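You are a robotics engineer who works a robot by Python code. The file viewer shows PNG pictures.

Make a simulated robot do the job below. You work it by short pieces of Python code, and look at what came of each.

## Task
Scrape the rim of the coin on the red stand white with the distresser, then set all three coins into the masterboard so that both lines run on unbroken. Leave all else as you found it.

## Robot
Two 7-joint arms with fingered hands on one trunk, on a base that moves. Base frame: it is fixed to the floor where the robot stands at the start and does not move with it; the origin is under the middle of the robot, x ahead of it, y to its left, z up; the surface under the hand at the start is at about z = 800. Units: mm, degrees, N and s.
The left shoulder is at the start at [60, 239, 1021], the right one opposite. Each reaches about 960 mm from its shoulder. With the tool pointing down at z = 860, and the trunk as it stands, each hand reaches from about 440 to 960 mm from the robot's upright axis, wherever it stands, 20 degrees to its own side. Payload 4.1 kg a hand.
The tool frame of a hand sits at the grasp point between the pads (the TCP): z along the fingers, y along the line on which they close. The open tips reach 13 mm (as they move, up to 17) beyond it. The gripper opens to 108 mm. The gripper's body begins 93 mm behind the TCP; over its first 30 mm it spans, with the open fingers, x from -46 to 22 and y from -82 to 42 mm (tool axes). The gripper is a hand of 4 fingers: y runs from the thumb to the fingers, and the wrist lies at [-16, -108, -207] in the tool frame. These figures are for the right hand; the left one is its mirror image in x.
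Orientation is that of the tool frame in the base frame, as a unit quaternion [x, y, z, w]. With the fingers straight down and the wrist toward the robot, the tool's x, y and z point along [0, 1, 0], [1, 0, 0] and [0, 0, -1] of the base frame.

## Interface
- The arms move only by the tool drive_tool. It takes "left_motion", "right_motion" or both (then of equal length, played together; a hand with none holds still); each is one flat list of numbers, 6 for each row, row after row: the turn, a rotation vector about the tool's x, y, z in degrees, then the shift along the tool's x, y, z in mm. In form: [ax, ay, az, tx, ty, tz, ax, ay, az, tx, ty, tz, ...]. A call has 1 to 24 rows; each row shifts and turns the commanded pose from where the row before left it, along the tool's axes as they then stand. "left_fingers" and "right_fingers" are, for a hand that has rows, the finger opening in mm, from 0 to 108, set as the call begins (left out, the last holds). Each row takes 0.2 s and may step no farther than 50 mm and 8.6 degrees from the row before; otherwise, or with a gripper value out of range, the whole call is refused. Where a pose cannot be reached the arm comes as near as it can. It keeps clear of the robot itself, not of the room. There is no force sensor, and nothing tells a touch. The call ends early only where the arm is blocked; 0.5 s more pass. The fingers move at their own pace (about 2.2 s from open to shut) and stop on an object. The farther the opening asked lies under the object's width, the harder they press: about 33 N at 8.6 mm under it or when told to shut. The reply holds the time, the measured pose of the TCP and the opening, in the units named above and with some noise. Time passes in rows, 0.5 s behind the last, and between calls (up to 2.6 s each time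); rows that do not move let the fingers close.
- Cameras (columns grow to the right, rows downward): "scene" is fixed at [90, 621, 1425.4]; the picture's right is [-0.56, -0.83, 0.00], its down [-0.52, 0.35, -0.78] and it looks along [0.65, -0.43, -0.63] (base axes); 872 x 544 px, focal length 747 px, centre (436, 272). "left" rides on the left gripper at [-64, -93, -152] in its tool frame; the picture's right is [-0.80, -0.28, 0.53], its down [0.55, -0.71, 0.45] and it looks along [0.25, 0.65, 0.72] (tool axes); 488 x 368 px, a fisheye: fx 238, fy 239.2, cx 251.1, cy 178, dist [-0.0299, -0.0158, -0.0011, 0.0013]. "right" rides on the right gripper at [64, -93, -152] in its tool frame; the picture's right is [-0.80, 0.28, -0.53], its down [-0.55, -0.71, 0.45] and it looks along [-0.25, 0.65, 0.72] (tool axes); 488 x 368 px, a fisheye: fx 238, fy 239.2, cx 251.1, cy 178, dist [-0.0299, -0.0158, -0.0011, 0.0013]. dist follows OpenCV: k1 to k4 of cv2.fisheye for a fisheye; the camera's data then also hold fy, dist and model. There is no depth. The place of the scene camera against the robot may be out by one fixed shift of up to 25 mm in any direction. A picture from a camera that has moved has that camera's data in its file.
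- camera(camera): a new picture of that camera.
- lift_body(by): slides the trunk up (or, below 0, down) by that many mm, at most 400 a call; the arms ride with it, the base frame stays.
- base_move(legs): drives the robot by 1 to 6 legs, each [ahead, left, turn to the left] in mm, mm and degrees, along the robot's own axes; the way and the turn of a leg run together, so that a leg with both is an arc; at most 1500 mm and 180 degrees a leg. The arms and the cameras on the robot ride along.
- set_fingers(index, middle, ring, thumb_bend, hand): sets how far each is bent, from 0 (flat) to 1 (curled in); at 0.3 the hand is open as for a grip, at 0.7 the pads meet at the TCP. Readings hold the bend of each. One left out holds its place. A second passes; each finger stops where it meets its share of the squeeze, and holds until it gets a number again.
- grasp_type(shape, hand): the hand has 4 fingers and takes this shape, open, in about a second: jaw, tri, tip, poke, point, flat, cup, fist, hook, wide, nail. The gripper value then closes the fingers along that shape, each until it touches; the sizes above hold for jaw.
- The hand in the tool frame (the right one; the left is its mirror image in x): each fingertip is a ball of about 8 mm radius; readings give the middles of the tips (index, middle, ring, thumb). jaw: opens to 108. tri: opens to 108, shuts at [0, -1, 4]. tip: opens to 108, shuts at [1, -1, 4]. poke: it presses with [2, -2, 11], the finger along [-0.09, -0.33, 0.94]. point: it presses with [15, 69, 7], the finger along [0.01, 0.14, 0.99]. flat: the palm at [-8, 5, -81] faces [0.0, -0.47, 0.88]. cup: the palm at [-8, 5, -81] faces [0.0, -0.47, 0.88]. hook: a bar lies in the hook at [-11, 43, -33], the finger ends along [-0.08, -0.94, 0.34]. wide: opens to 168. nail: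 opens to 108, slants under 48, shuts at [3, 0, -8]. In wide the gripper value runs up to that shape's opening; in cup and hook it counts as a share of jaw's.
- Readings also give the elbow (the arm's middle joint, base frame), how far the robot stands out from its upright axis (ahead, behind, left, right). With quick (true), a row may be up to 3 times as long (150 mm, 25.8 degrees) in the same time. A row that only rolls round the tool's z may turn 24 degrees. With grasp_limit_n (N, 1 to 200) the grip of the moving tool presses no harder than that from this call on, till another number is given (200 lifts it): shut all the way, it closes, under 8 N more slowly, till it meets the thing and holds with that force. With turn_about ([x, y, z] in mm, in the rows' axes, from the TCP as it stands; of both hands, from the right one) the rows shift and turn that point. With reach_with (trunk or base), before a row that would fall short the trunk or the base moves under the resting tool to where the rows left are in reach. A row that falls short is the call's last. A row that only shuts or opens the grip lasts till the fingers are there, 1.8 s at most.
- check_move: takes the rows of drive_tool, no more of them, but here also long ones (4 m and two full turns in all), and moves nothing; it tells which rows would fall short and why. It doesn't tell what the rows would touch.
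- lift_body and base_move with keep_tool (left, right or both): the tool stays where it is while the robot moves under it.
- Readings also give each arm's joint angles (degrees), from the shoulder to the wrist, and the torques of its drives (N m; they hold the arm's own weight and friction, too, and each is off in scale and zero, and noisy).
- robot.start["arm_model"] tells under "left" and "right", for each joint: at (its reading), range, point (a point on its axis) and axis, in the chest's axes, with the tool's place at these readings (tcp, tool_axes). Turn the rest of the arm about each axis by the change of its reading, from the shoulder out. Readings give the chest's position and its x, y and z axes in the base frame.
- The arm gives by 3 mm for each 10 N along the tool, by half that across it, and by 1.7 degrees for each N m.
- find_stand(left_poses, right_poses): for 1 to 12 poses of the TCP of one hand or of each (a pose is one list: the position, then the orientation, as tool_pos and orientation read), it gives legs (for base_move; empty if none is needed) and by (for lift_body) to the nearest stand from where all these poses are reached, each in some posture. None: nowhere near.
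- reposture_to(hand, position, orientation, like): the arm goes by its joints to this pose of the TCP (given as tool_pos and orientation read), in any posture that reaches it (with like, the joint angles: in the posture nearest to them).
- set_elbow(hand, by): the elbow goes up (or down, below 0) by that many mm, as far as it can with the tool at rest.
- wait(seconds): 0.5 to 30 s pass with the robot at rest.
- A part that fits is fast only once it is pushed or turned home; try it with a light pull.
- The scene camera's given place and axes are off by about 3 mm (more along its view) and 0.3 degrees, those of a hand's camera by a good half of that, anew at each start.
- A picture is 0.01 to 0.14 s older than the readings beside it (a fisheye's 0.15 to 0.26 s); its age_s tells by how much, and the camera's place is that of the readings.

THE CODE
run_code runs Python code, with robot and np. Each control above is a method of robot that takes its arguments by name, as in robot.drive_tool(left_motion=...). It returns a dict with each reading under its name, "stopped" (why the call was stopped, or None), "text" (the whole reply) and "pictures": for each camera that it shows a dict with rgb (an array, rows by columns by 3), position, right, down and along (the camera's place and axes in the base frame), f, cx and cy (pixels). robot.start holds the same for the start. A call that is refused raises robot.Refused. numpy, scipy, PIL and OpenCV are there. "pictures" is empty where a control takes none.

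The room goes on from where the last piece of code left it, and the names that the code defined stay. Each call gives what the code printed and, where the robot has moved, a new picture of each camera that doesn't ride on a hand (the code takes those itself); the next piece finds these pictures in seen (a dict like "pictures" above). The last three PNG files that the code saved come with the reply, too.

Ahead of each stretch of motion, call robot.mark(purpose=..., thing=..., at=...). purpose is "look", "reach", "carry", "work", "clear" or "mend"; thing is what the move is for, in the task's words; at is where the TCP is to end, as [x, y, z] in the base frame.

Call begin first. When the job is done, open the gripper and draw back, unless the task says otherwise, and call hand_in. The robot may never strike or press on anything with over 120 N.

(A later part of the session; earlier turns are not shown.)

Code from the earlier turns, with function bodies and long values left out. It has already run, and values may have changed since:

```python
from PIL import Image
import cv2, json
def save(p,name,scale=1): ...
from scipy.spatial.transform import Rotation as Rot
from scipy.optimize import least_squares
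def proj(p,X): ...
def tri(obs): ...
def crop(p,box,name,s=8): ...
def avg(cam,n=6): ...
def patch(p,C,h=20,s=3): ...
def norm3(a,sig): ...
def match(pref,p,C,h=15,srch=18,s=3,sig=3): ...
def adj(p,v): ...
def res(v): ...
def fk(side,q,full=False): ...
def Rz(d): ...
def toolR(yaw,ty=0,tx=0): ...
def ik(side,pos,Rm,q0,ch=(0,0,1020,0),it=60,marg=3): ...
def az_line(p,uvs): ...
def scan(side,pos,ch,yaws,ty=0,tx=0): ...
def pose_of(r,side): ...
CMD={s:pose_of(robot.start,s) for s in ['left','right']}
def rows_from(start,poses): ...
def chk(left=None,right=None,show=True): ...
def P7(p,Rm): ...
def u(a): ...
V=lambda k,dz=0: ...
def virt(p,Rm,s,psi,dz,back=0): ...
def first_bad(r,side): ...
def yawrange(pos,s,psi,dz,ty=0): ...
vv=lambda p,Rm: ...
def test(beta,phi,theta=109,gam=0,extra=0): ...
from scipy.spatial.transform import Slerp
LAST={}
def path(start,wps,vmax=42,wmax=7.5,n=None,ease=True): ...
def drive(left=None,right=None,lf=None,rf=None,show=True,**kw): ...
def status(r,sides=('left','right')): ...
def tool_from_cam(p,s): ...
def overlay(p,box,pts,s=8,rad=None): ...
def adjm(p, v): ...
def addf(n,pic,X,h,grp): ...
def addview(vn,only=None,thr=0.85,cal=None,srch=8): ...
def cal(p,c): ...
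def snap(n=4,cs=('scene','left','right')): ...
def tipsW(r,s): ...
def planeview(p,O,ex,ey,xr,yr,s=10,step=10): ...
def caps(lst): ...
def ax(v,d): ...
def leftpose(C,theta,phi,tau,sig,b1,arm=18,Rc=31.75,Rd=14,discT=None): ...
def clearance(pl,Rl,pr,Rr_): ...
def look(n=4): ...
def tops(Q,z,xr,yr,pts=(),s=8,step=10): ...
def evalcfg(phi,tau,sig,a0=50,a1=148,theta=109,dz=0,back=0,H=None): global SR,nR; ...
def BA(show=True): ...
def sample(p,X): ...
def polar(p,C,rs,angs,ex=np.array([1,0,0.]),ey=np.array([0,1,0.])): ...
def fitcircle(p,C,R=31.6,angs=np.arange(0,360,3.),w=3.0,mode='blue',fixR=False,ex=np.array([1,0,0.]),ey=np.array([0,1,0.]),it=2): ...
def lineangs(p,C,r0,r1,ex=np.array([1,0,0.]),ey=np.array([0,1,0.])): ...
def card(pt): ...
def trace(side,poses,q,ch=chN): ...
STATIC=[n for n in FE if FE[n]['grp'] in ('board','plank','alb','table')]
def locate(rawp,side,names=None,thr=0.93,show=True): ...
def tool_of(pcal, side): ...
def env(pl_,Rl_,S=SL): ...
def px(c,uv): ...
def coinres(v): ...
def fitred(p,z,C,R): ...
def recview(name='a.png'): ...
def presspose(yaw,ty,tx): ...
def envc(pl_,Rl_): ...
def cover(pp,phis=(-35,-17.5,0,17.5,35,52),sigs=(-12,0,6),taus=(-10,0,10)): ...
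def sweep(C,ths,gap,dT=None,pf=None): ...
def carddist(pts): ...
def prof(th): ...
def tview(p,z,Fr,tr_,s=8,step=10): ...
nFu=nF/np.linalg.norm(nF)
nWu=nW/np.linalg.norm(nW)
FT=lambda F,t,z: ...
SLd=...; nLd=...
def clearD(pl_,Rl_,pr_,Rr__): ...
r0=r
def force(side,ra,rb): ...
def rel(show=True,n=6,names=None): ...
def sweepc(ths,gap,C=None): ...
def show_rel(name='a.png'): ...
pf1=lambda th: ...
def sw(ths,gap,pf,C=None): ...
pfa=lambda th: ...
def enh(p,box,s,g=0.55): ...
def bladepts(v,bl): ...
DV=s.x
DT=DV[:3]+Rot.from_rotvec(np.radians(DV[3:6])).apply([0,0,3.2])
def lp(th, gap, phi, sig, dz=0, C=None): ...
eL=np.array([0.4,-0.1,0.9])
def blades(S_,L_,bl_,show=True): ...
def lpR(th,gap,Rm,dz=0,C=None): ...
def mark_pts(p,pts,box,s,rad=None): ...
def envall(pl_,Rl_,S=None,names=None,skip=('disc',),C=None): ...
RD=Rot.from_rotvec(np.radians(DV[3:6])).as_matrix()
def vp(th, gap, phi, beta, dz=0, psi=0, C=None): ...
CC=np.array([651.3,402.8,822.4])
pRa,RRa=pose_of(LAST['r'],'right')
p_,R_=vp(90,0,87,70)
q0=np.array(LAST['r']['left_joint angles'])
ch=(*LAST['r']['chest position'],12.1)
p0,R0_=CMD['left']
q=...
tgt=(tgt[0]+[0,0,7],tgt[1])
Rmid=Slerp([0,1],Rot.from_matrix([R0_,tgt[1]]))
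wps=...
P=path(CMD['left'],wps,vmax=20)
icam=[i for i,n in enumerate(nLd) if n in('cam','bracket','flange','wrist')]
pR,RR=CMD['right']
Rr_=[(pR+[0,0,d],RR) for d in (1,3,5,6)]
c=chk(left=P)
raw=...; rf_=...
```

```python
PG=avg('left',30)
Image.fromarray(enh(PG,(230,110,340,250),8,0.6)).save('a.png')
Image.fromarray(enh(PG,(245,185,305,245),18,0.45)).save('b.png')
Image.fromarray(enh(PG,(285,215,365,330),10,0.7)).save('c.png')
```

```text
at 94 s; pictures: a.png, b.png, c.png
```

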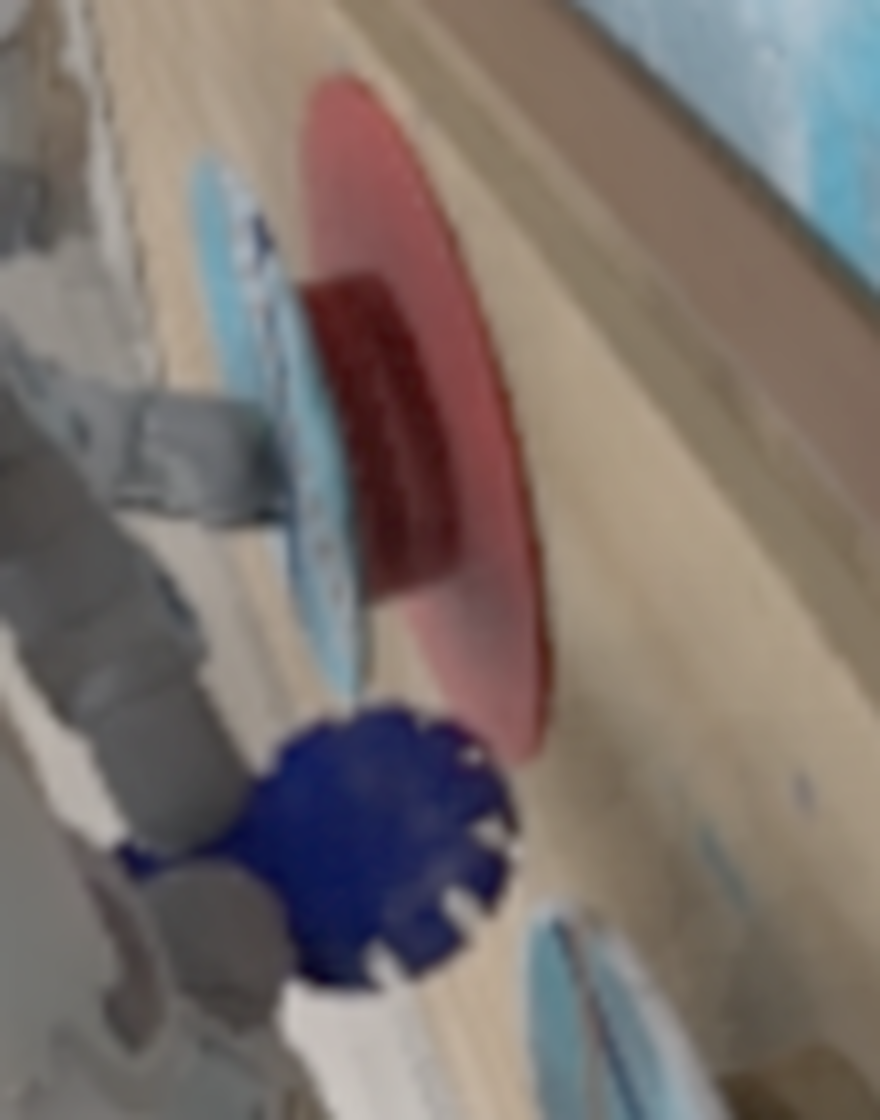

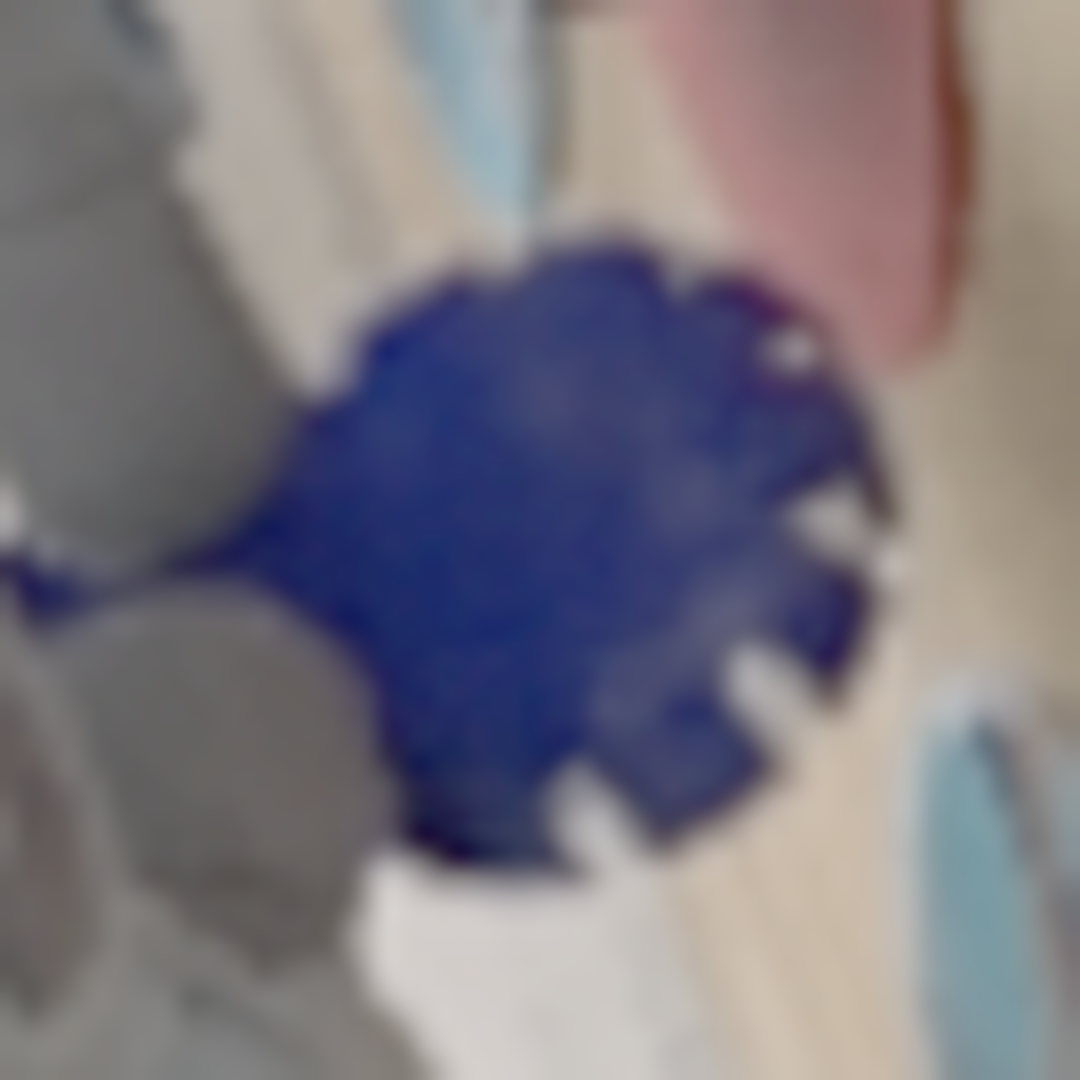

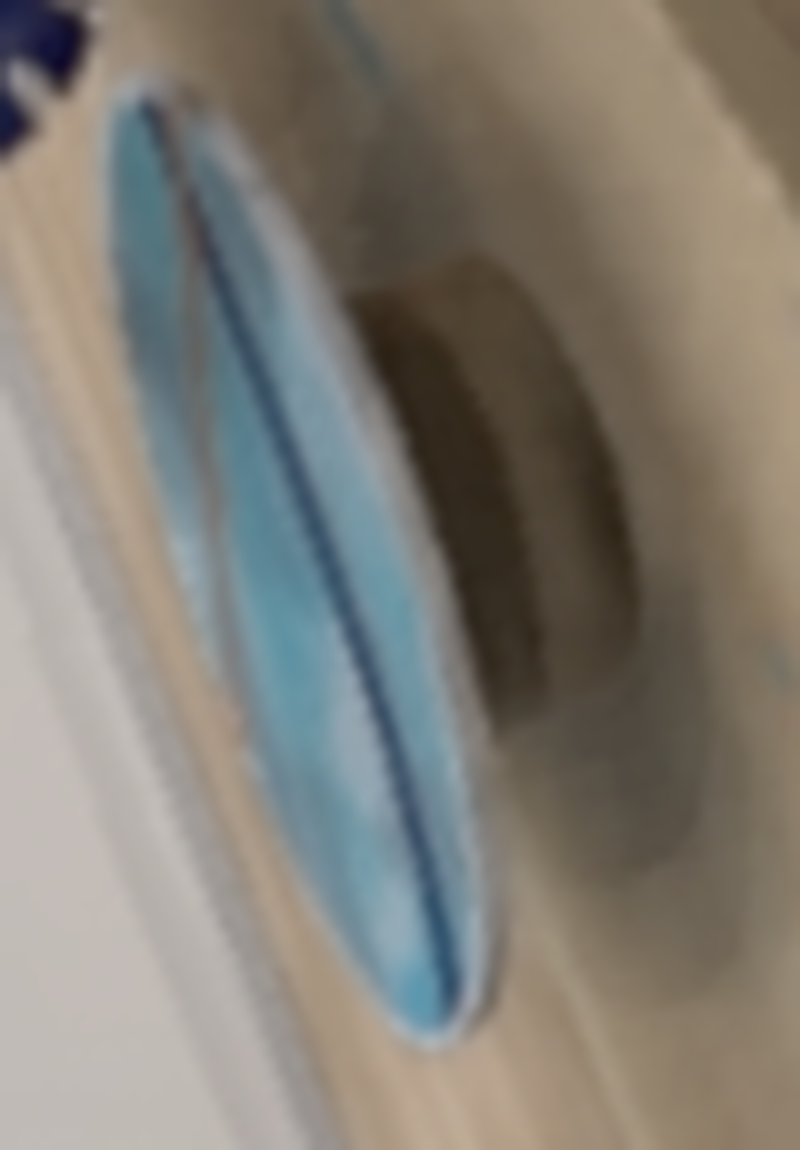

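```python
qG=cal(PG,'left'); pT_,RT_=tool_of(qG,'left'); print(pT_-CMD['left'][0])
def toolcam(q,pT_,RT_):
    return lambda X:proj(q,pT_+np.atleast_2d(X)@RT_.T)
pj=toolcam(qG,pT_,RT_)
obs=np.array([(578,790),(755,675),(835,520),(790,345),(680,275),(505,270)])/18+[245,185]-0.5
bl6=np.radians([87,52,17.5,-17.5,-52,-87])
def res(v):
    vv=np.r_[v,13.2]; e=(pj(bladepts(vv,bl6))-obs)/np.array([.4,.4,.4,.4,.8,.8])[:,None]
    neck=v[:3]+Rot.from_rotvec(np.radians(v[3:6])).apply([16.5,0,3.2])
    return np.r_[e.ravel(),(neck-[-2.6,0.1,-6.3])/[1.2,0.7,1.2],v[3]/5]
s=least_squares(res,DV[:6]); print(s.x.round(1),s.fun.round(1))
print('old',DV.round(1), (pj(bladepts(DV,bl6))-obs).round(1).tolist())
qs=cal(raw['scene'],'scene'); qR=locate(raw['right'],'right',names=STATIC+['coinL'],thr=0.85)
print(fitcircle(qs,(*CC[:2],823.5),R=31.85,fixR=True,angs=np.arange(150,300,2.)), fitcircle(qR,(*CC[:2],823.5),R=31.85,fixR=True,angs=np.r_[np.arange(30,200,2.)]))
def over(p,box,s,pts,g=0.6):
    im=enh(p,box,s,g).copy()
    for X,col in pts:
        for uv in (proj(p,X)-np.array(box[:2])+0.5)*s: cv2.circle(im,tuple(uv.astype(int)),2,col,-1)
    return im
circ=lambda C,R,n=60:np.array([np.array(C,float)+R*u(a) for a in np.linspace(0,360,n,endpoint=False)])
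pts=[(circ((*CC[:2],823.5),31.8),(255,255,0)),(circ((655.4,402.3,807.3),37),(0,255,0)),(circ((688,507.3,823.5),31.8),(255,255,0)),(pT_+bladepts(np.r_[s.x,13.2],bl6)@RT_.T,(255,0,0))]
Image.fromarray(over(qG,(235,110,345,330),6,pts)).save('a.png')
```

```text
[ 1.40631305  0.45086486 -0.46215783]
[-19.3  -3.3  -6.    4.5  11.4  11.4] [ 0.9 -0.3 -0.6  0.6 -0.8 -0.8  0.9  1.3 -0.6 -1.  -0.4 -0.8 -0.2 -0.3
  0.3  0.9]
old [-18.4  -2.2  -8.5   1.8   8.4   3.6  13.3] [[-0.2, -2.3], [-1.7, -3.3], [-3.2, -4.5], [-3.9, -3.3], [-5.6, -3.5], [-5.6, -2.0]]
right n 11 rms 0.22 corr [ 2.72  0.99 -0.78 -0.05  0.04  0.04]
(array([650.83147429, 403.63922795, 823.5       ]), 31.85, np.float64(0.18844968008595941), np.int64(53)) (array([651.19194437, 402.32446381, 823.5       ]), 31.85, np.float64(0.4436076883908573), np.int64(74))
at 94 s; pictures: a.png
```

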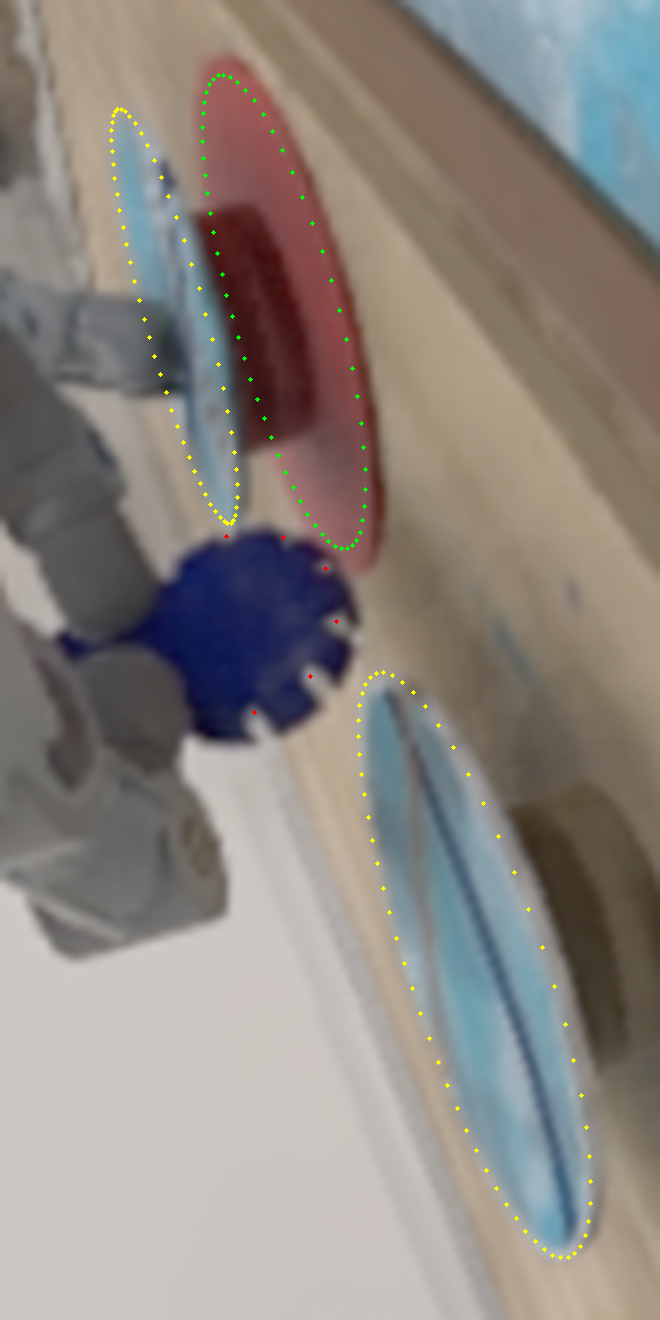

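```python
DV=np.r_[s.x,13.2]; RD=Rot.from_rotvec(np.radians(DV[3:6])).as_matrix(); DT=DV[:3]+RD@[0,0,3.2]
CC=np.array([651.0,403.0,822.5]); eL=np.array([1.2,0.3,-0.8])
pRa,RRa=pose_of(LAST['r'],'right')
f_=lambda th,g:vp(th,g,100,75,13)
P=[(f_(64,4)[0]+[0,0,2],f_(64,4)[1]),f_(64,1.0),f_(65,-1.5)]+[f_(t,-1.7) for t in (71,78,85,92,99)]
rows=np.array(rows_from(CMD['left'],P)).reshape(-1,6); print(np.linalg.norm(rows[:,:3],axis=1).round(1),np.linalg.norm(rows[:,3:],axis=1).round(1))
print([envall(*p) for p in P],[clearD(*p,pRa,RRa)[0] for p in P])
c=chk(left=P)
```

```text
[1.8 0.  1.  6.  7.  7.  7.  7. ] [5.3 3.6 2.4 4.4 5.2 5.2 5.2 5.2]
[(np.float64(9.6), 'plank', 'disc'), (np.float64(7.6), 'plank', 'disc'), (np.float64(7.6), 'plank', 'disc'), (np.float64(7.6), 'plank', 'disc'), (np.float64(7.6), 'plank', 'disc'), (np.float64(7.6), 'plank', 'disc'), (np.float64(7.6), 'plank', 'disc'), (np.float64(7.6), 'plank', 'disc')] [8, 5, 3, 3, 4, 4, 5, 5]
every row is in reach
left fingertips at the last pose, as now bent (base frame): [[648.0, 436.0, 840.0], [604.0, 443.0, 878.0], [605.0, 446.0, 898.0], [647.0, 454.0, 844.0]]
at 94 s; pictures: scene
```

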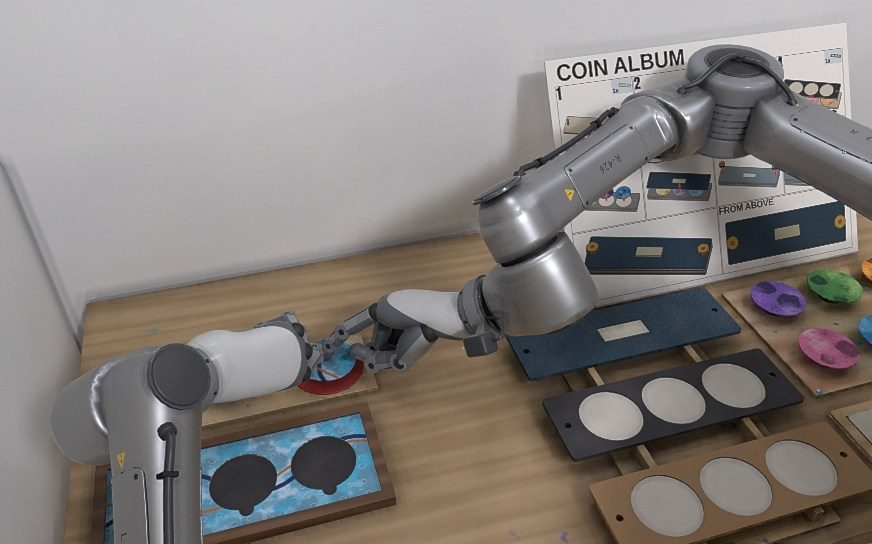

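```python
r=drive(left=P)
print(force('left',rf_,r),force('right',r0,r))
raw,Q=look(10)
Image.fromarray(enh(raw['left'],(230,110,340,250),8,0.6)).save('a.png')
crop(raw['scene'],(245,300,385,420),'b.png',9)
crop(raw['right'],(170,90,310,210),'c.png',9)
```

```text
t 95.8 stopped None chest [37.8, 136.9, 1002.4]
left [654.9 447.  843.1] err [-0.   2.   1.1] rot [-0.03  0.06 -0.17] w 1.7 tips [[-3.4, 9.2, -8.0], [9.0, -1.4, -62.5], [27.3, -3.7, -70.5], [-1.7, -9.5, -8.9]] bend [0.73, 1.0, 1.0, 0.25] 
   q [28.9, 48.9, -23.5, 126.3, 52.8, -47.1, -58.5] tau [17.45, 9.27, 9.44, 4.34, -0.43, 1.1, 0.28]
[ 4.  -0.8 -1.1] [  5.9  -2.6 -17.9]
at 96 s; pictures: scene, a.png, b.png, c.png
```

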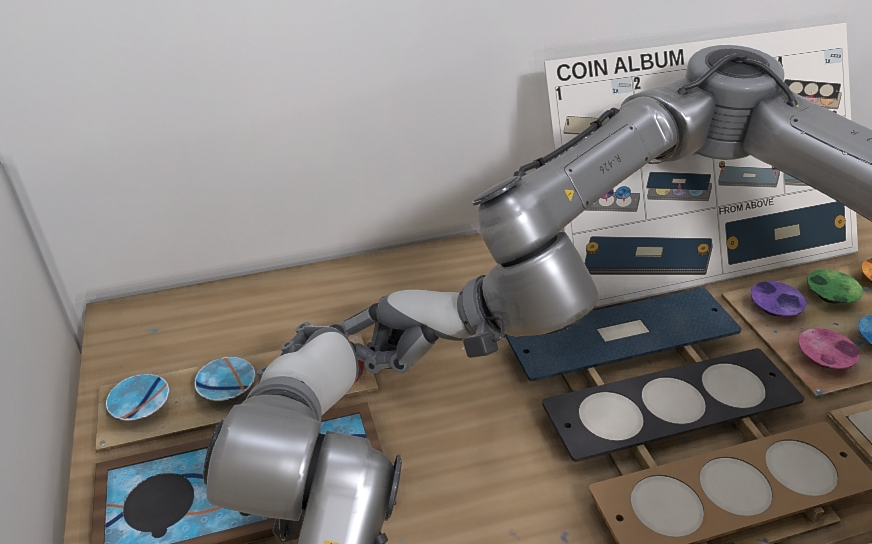

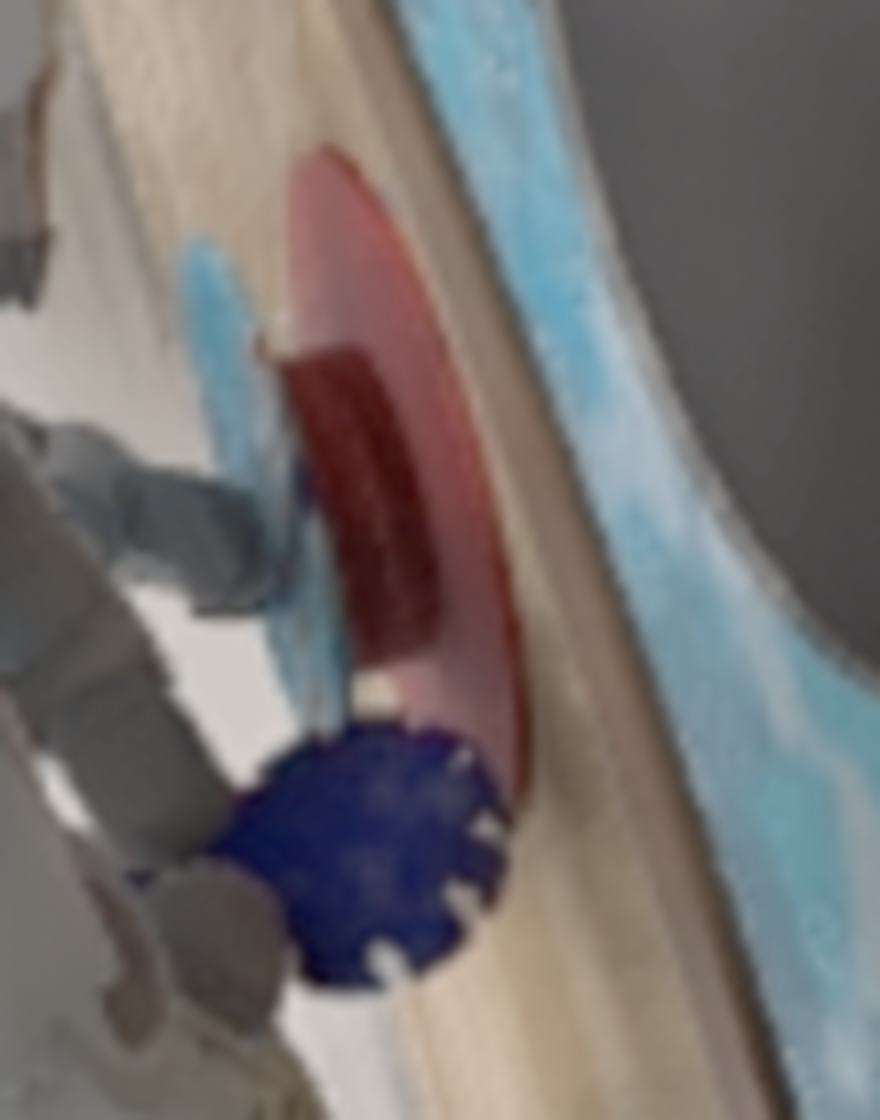

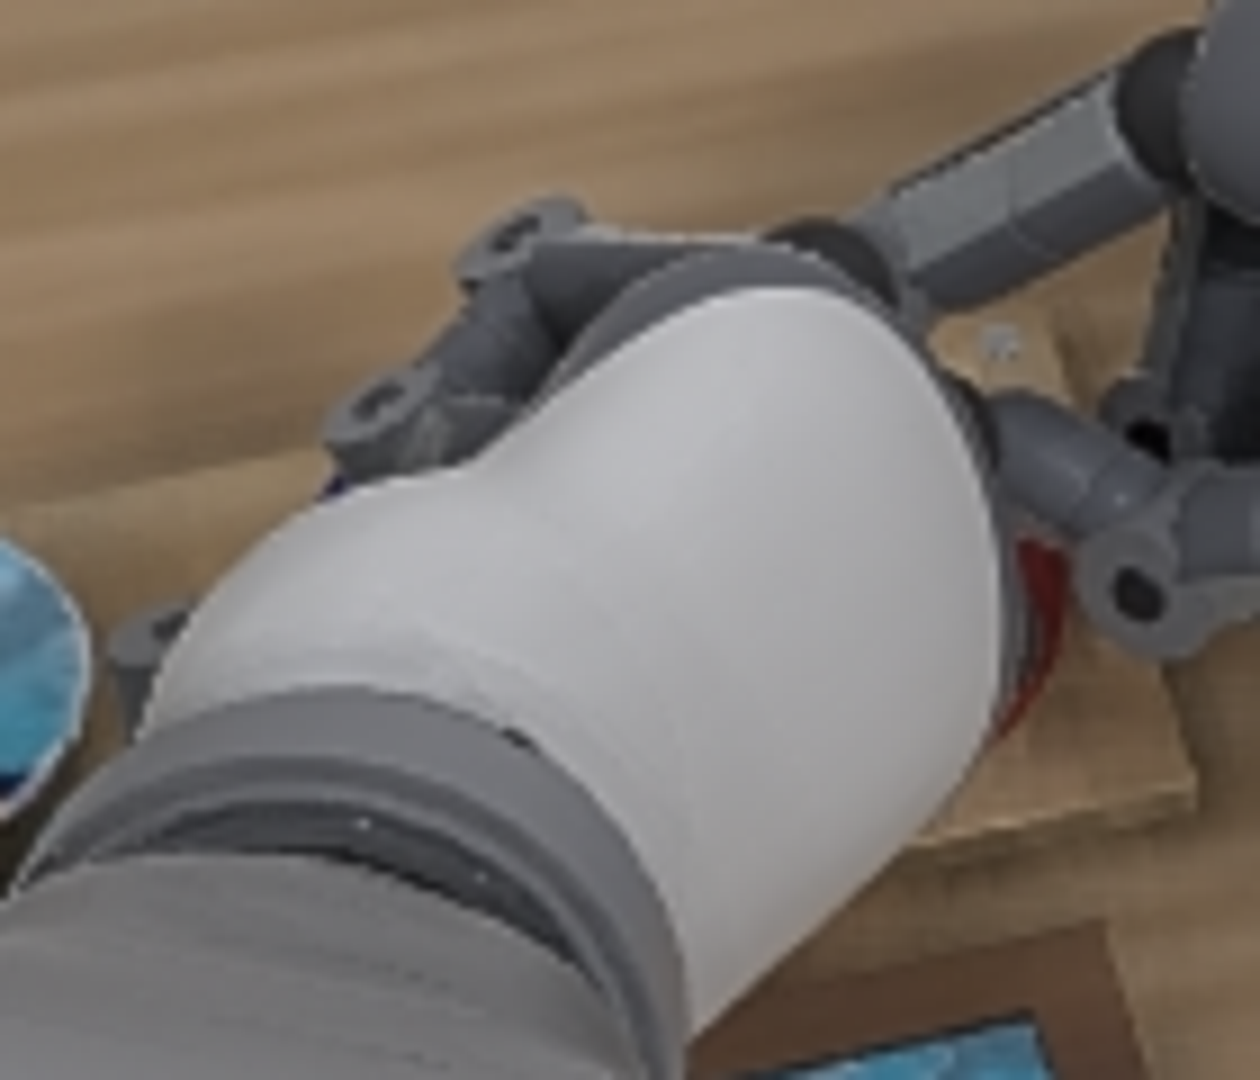

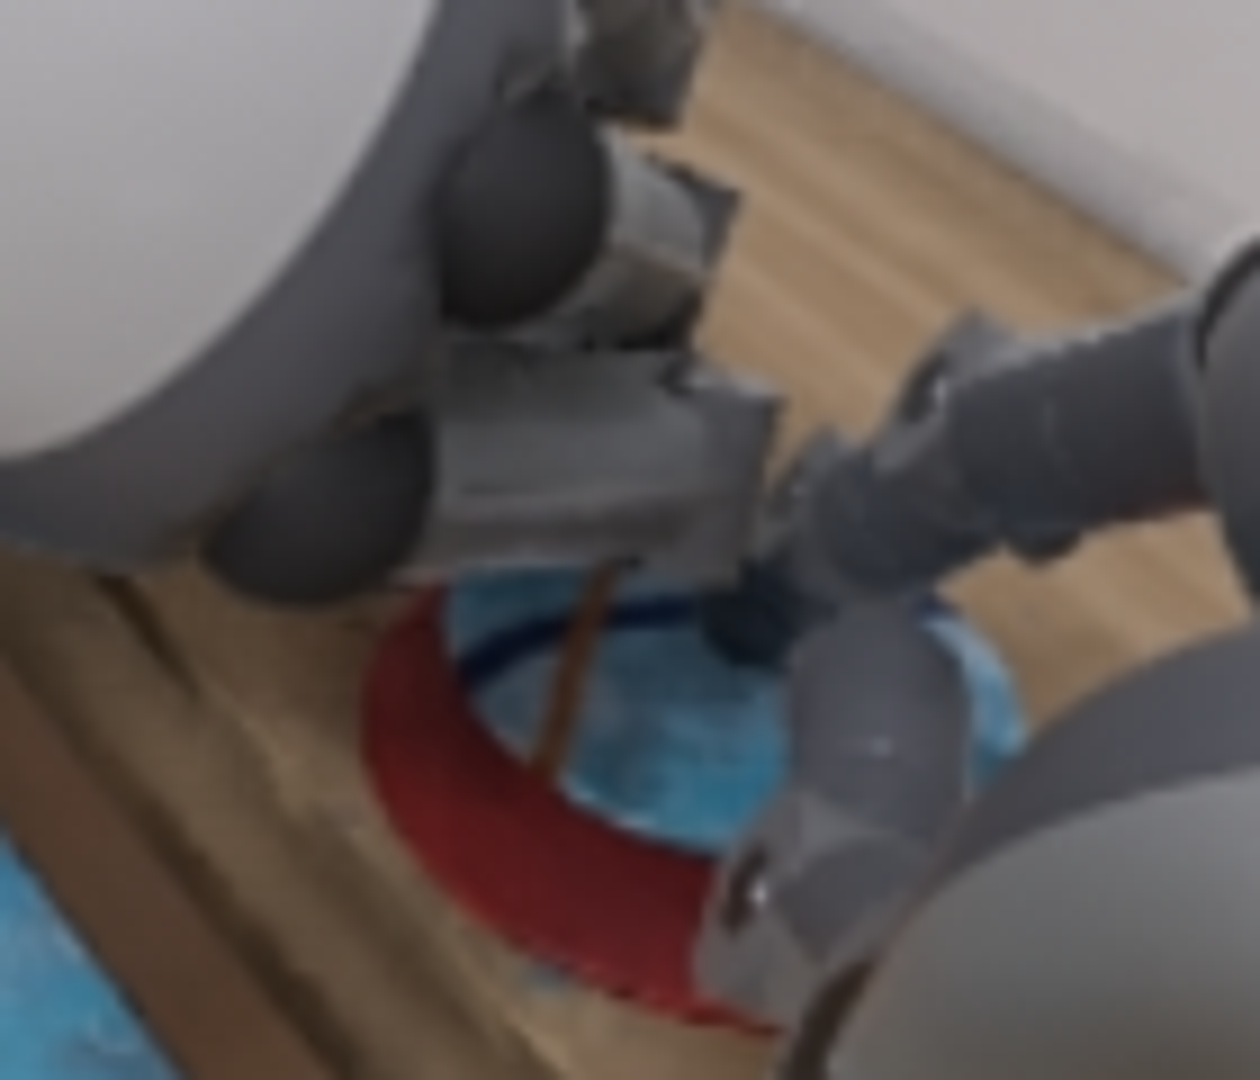

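```python
PH=avg('left',20)
a=enh(PG,(245,185,305,245),10,0.45); b=enh(PH,(245,185,305,245),10,0.45)
Image.fromarray(np.hstack([a,b])).save('a.png')
qH=cal(PH,'left'); pT_,RT_=tool_of(qH,'left'); print(pT_-CMD['left'][0])
pts=[(circ((*CC[:2],823.5),31.8),(255,255,0)),(circ((655.4,402.3,807.3),40),(0,255,0)),(pT_+bladepts(DV,bl6)@RT_.T,(255,0,0))]
Image.fromarray(over(qH,(235,115,315,245),9,pts)).save('b.png')
```

```text
[-0.13981848  2.42053553  0.57595252]
at 96 s; pictures: a.png, b.png
```

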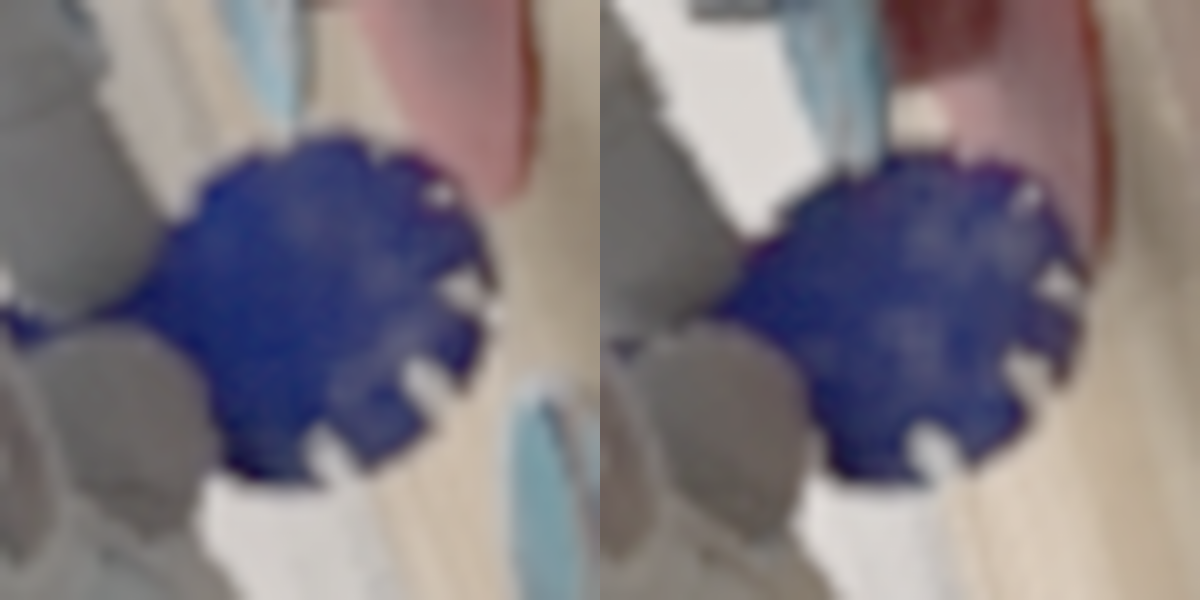

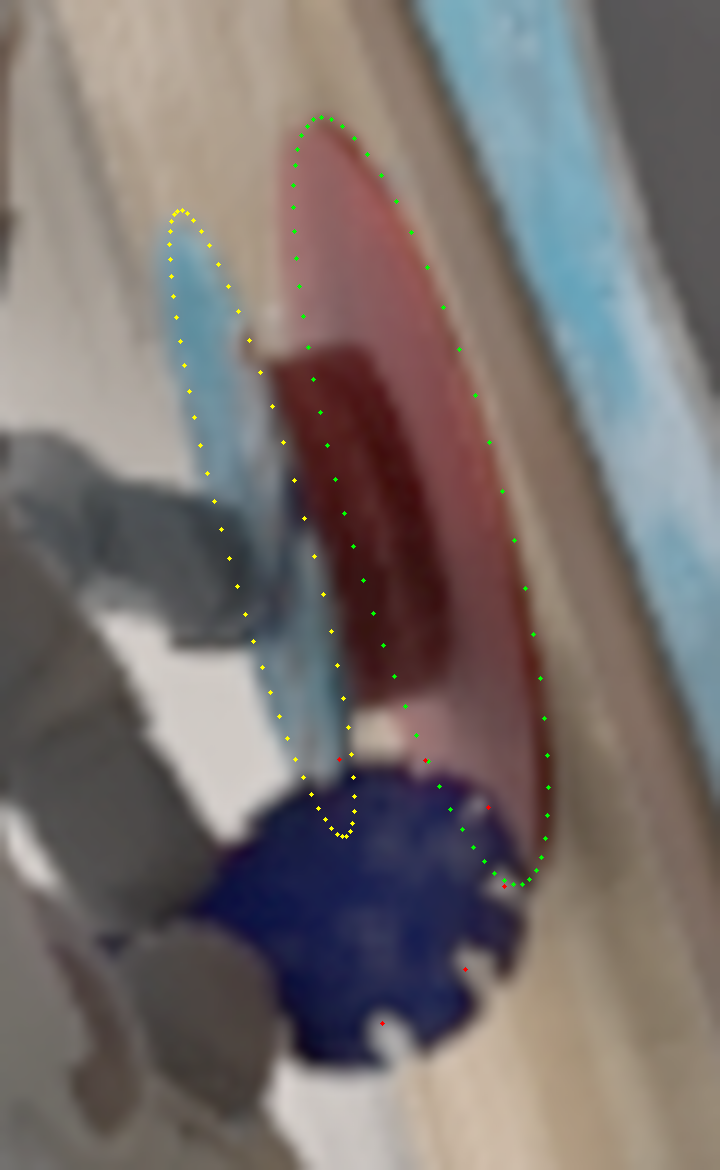

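```python
P=[f_(t,-2.5) for t in (96,89,82,75,68,61,54,50)]
print([envall(*p) for p in P],[clearD(*p,pRa,RRa)[0] for p in P])
c=chk(left=P)
if not c.get('left hand would fall short'):
    r=drive(left=P)
    print(force('left',rf_,r),force('right',r0,r))
    raw,Q=look(12)
    Image.fromarray(enh(raw['left'],(230,110,340,250),8,0.6)).save('a.png')
    crop(raw['scene'],(245,300,385,420),'b.png',9)
    crop(raw['right'],(170,90,310,210),'c.png',9)
```

```text
[(np.float64(7.6), 'plank', 'disc'), (np.float64(7.6), 'plank', 'disc'), (np.float64(7.6), 'plank', 'disc'), (np.float64(7.6), 'plank', 'disc'), (np.float64(7.6), 'plank', 'disc'), (np.float64(7.6), 'plank', 'disc'), (np.float64(7.6), 'plank', 'disc'), (np.float64(7.6), 'plank', 'disc')] [4, 4, 4, 3, 3, 2, 1, 1]
every row is in reach
left fingertips at the last pose, as now bent (base frame): [[674.0, 425.0, 843.0], [650.0, 465.0, 878.0], [653.0, 466.0, 898.0], [685.0, 439.0, 844.0]]
t 97.9 stopped None chest [39.3, 137.5, 1003.1]
left [686.2 429.1 842.5] err [1.6 3.1 0.5] rot [-0.07 -0.17 -0.1 ] w 2.6 tips [[-3.3, 8.1, -7.8], [9.0, -1.4, -62.5], [27.3, -3.7, -70.5], [-2.4, -10.2, -9.4]] bend [0.73, 1.0, 1.0, 0.25] 
   q [49.4, 45.8, -21.1, 84.4, 122.8, -80.1, -129.5] tau [24.64, 9.34, 9.7, 4.58, 1.65, 0.39, 0.21]
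[-2.2 -5.1  1.1] [  3.7  -1.1 -16.8]
at 98 s; pictures: scene, a.png, b.png, c.png
```

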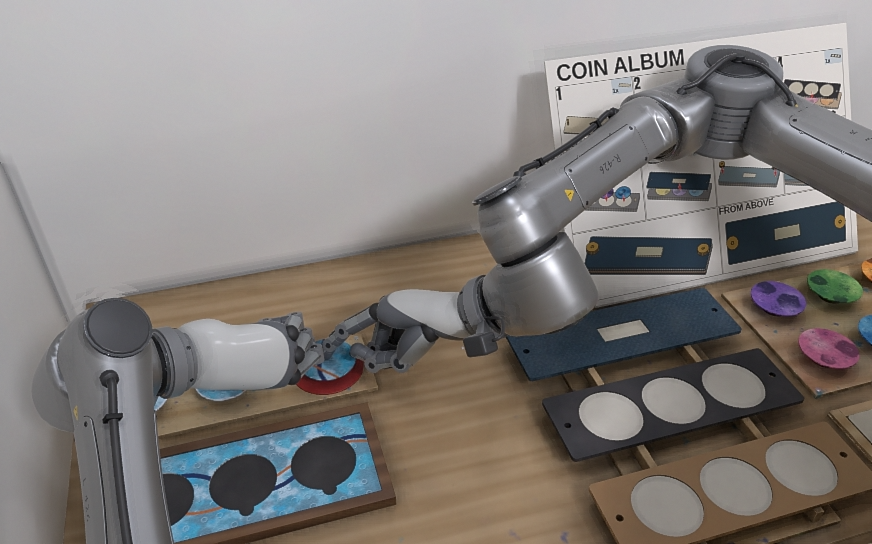

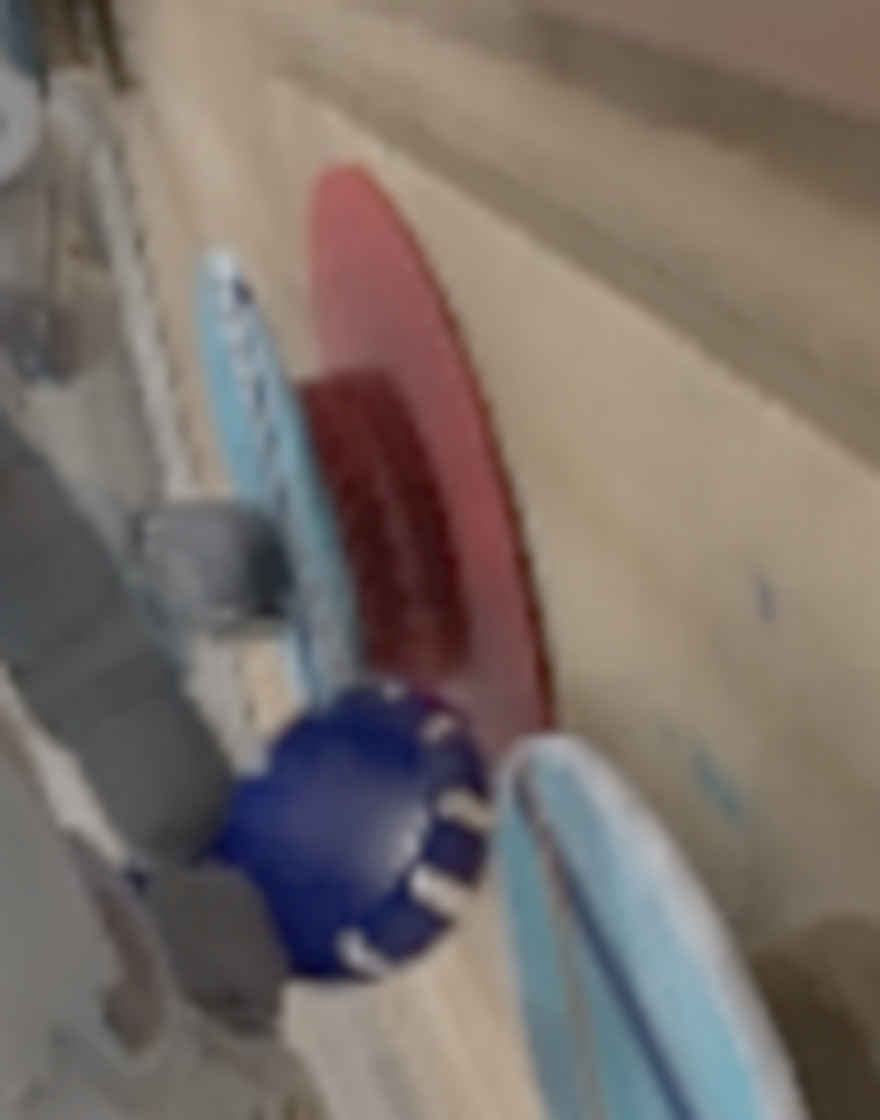

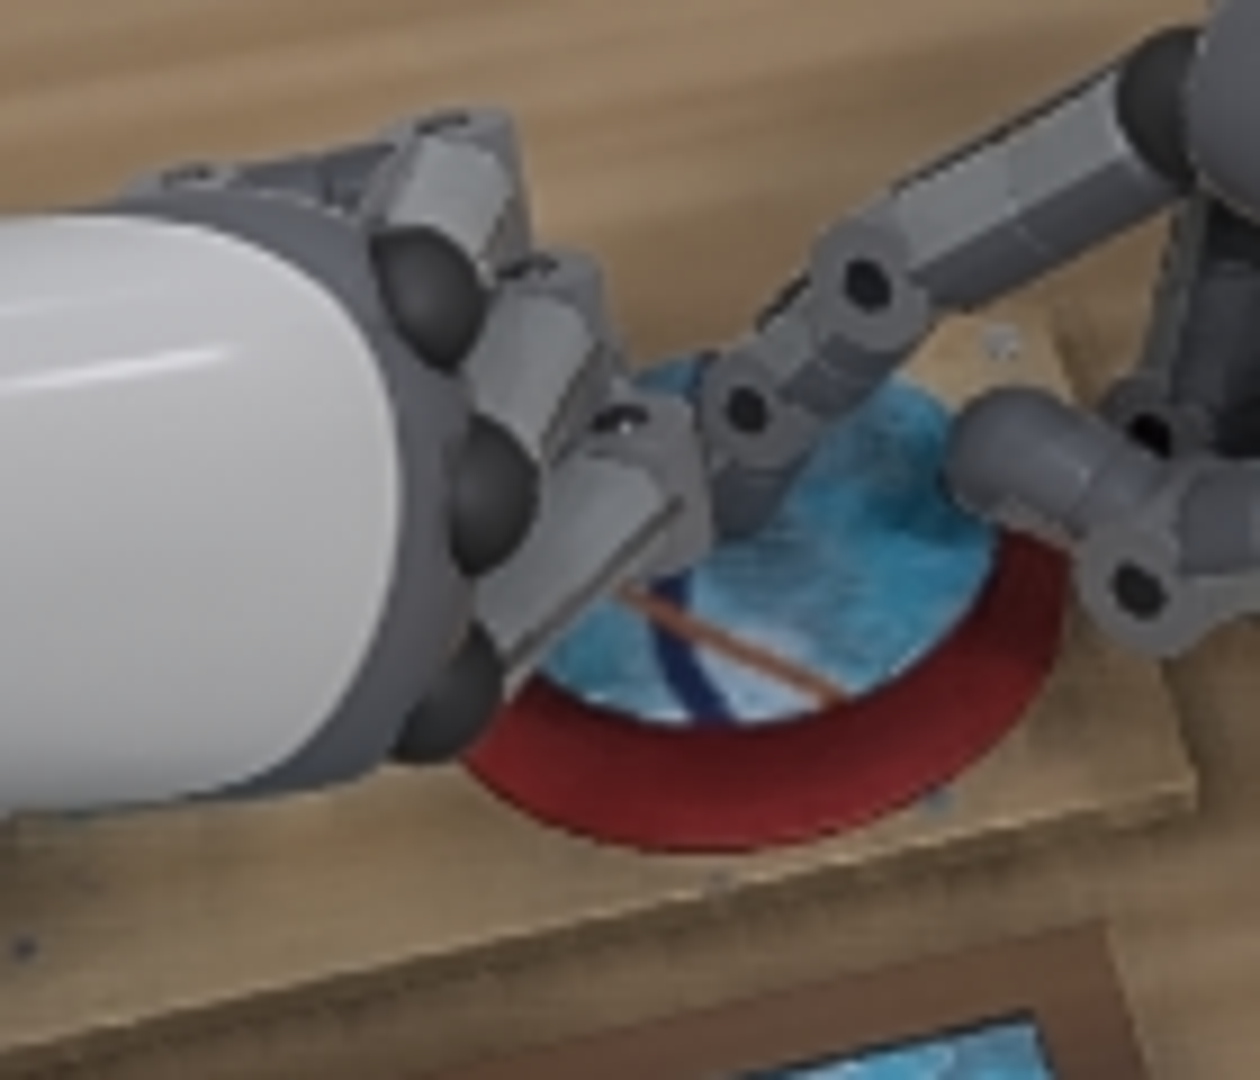

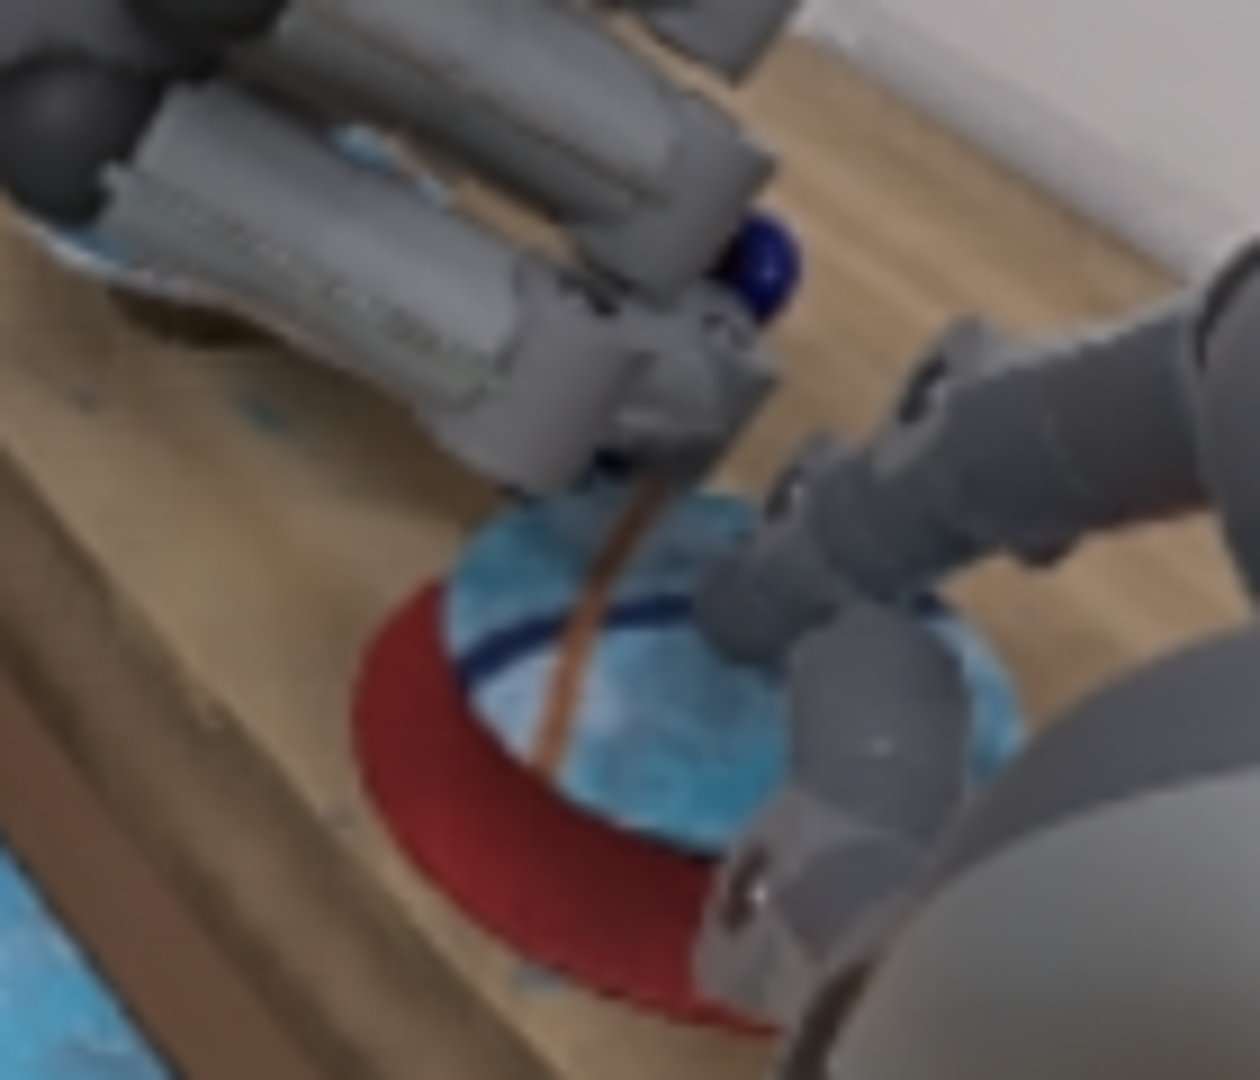

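```python
qR0=qR; PR=avg('right',20); PI=avg('left',20)
a=enh(qR0,(212,135,262,185),12,0.7); b=enh(PR,(212,135,262,185),12,0.7)
Image.fromarray(np.hstack([a,b])).save('a.png')
a=enh(PG,(245,125,295,210),12,0.7); b=enh(PI,(245,135,295,220),12,0.7)
Image.fromarray(np.hstack([a,b])).save('b.png')
```

```text
at 98 s; pictures: a.png, b.png
```

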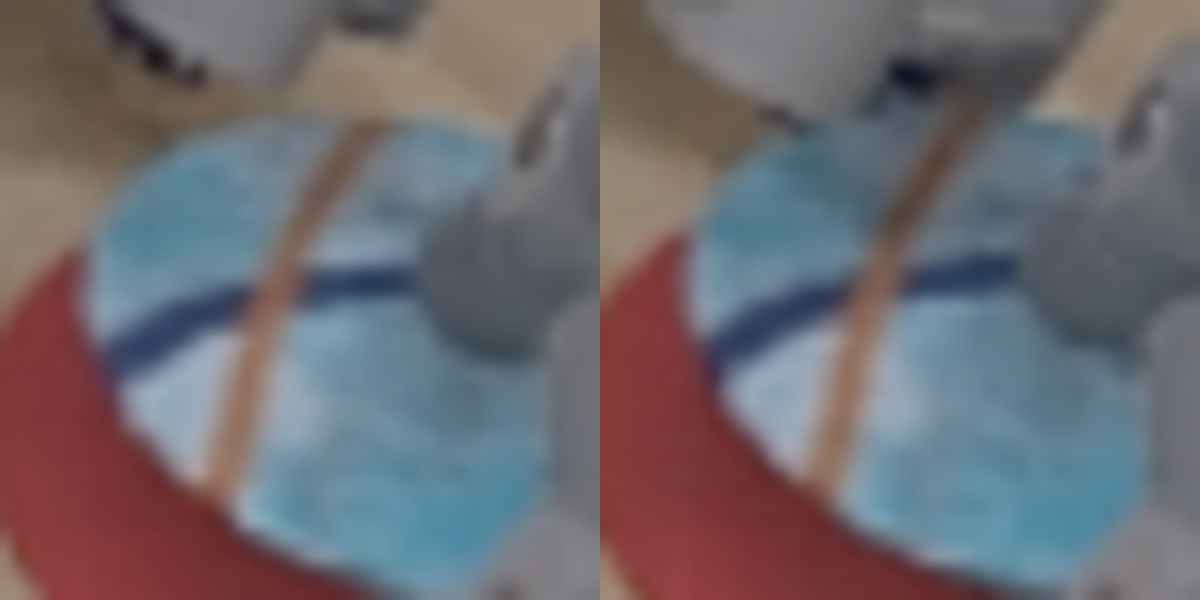

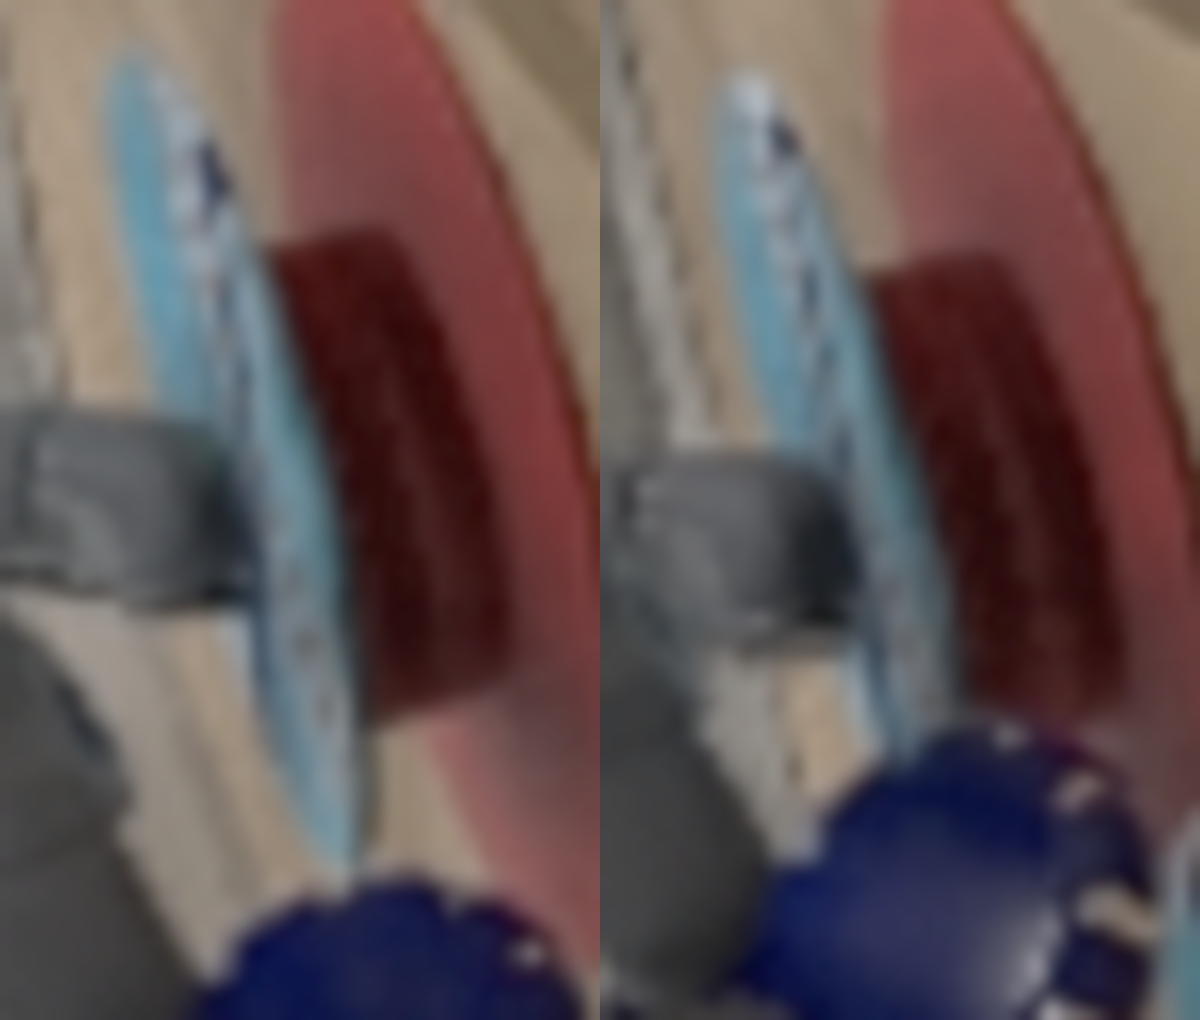

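```python
def rimside(q,C,angs,zs,R=31.8):
    A=np.radians(angs); X=np.stack([np.broadcast_to(C[0]+R*np.cos(A),(len(zs),len(A))),np.broadcast_to(C[1]+R*np.sin(A),(len(zs),len(A))),np.broadcast_to(np.array(zs)[:,None],(len(zs),len(A)))],-1)
    return sample(q,X)
angs=np.arange(40,200,0.125); zs=np.arange(828,816,-0.05)
qI=cal(PI,'left'); ims=[]
for q,C in ((qG,CC),(qI,CC),(qI,(688,507.3))):
    im=rimside(q,C,angs,zs); im=(np.clip(im/255,0,1)**0.6*255).astype(np.uint8).copy()
    for a in range(40,200,10): cv2.putText(im,str(a),(int((a-40)*8),15),0,0.5,(255,255,0),1)
    ims.append(im)
Image.fromarray(np.vstack(ims)).save('a.png')
Image.fromarray(np.hstack([enh(PG,(262,165,287,200),24,0.5),enh(PI,(262,170,287,205),24,0.5)])).save('b.png')
```

```text
at 98 s; pictures: a.png, b.png
```

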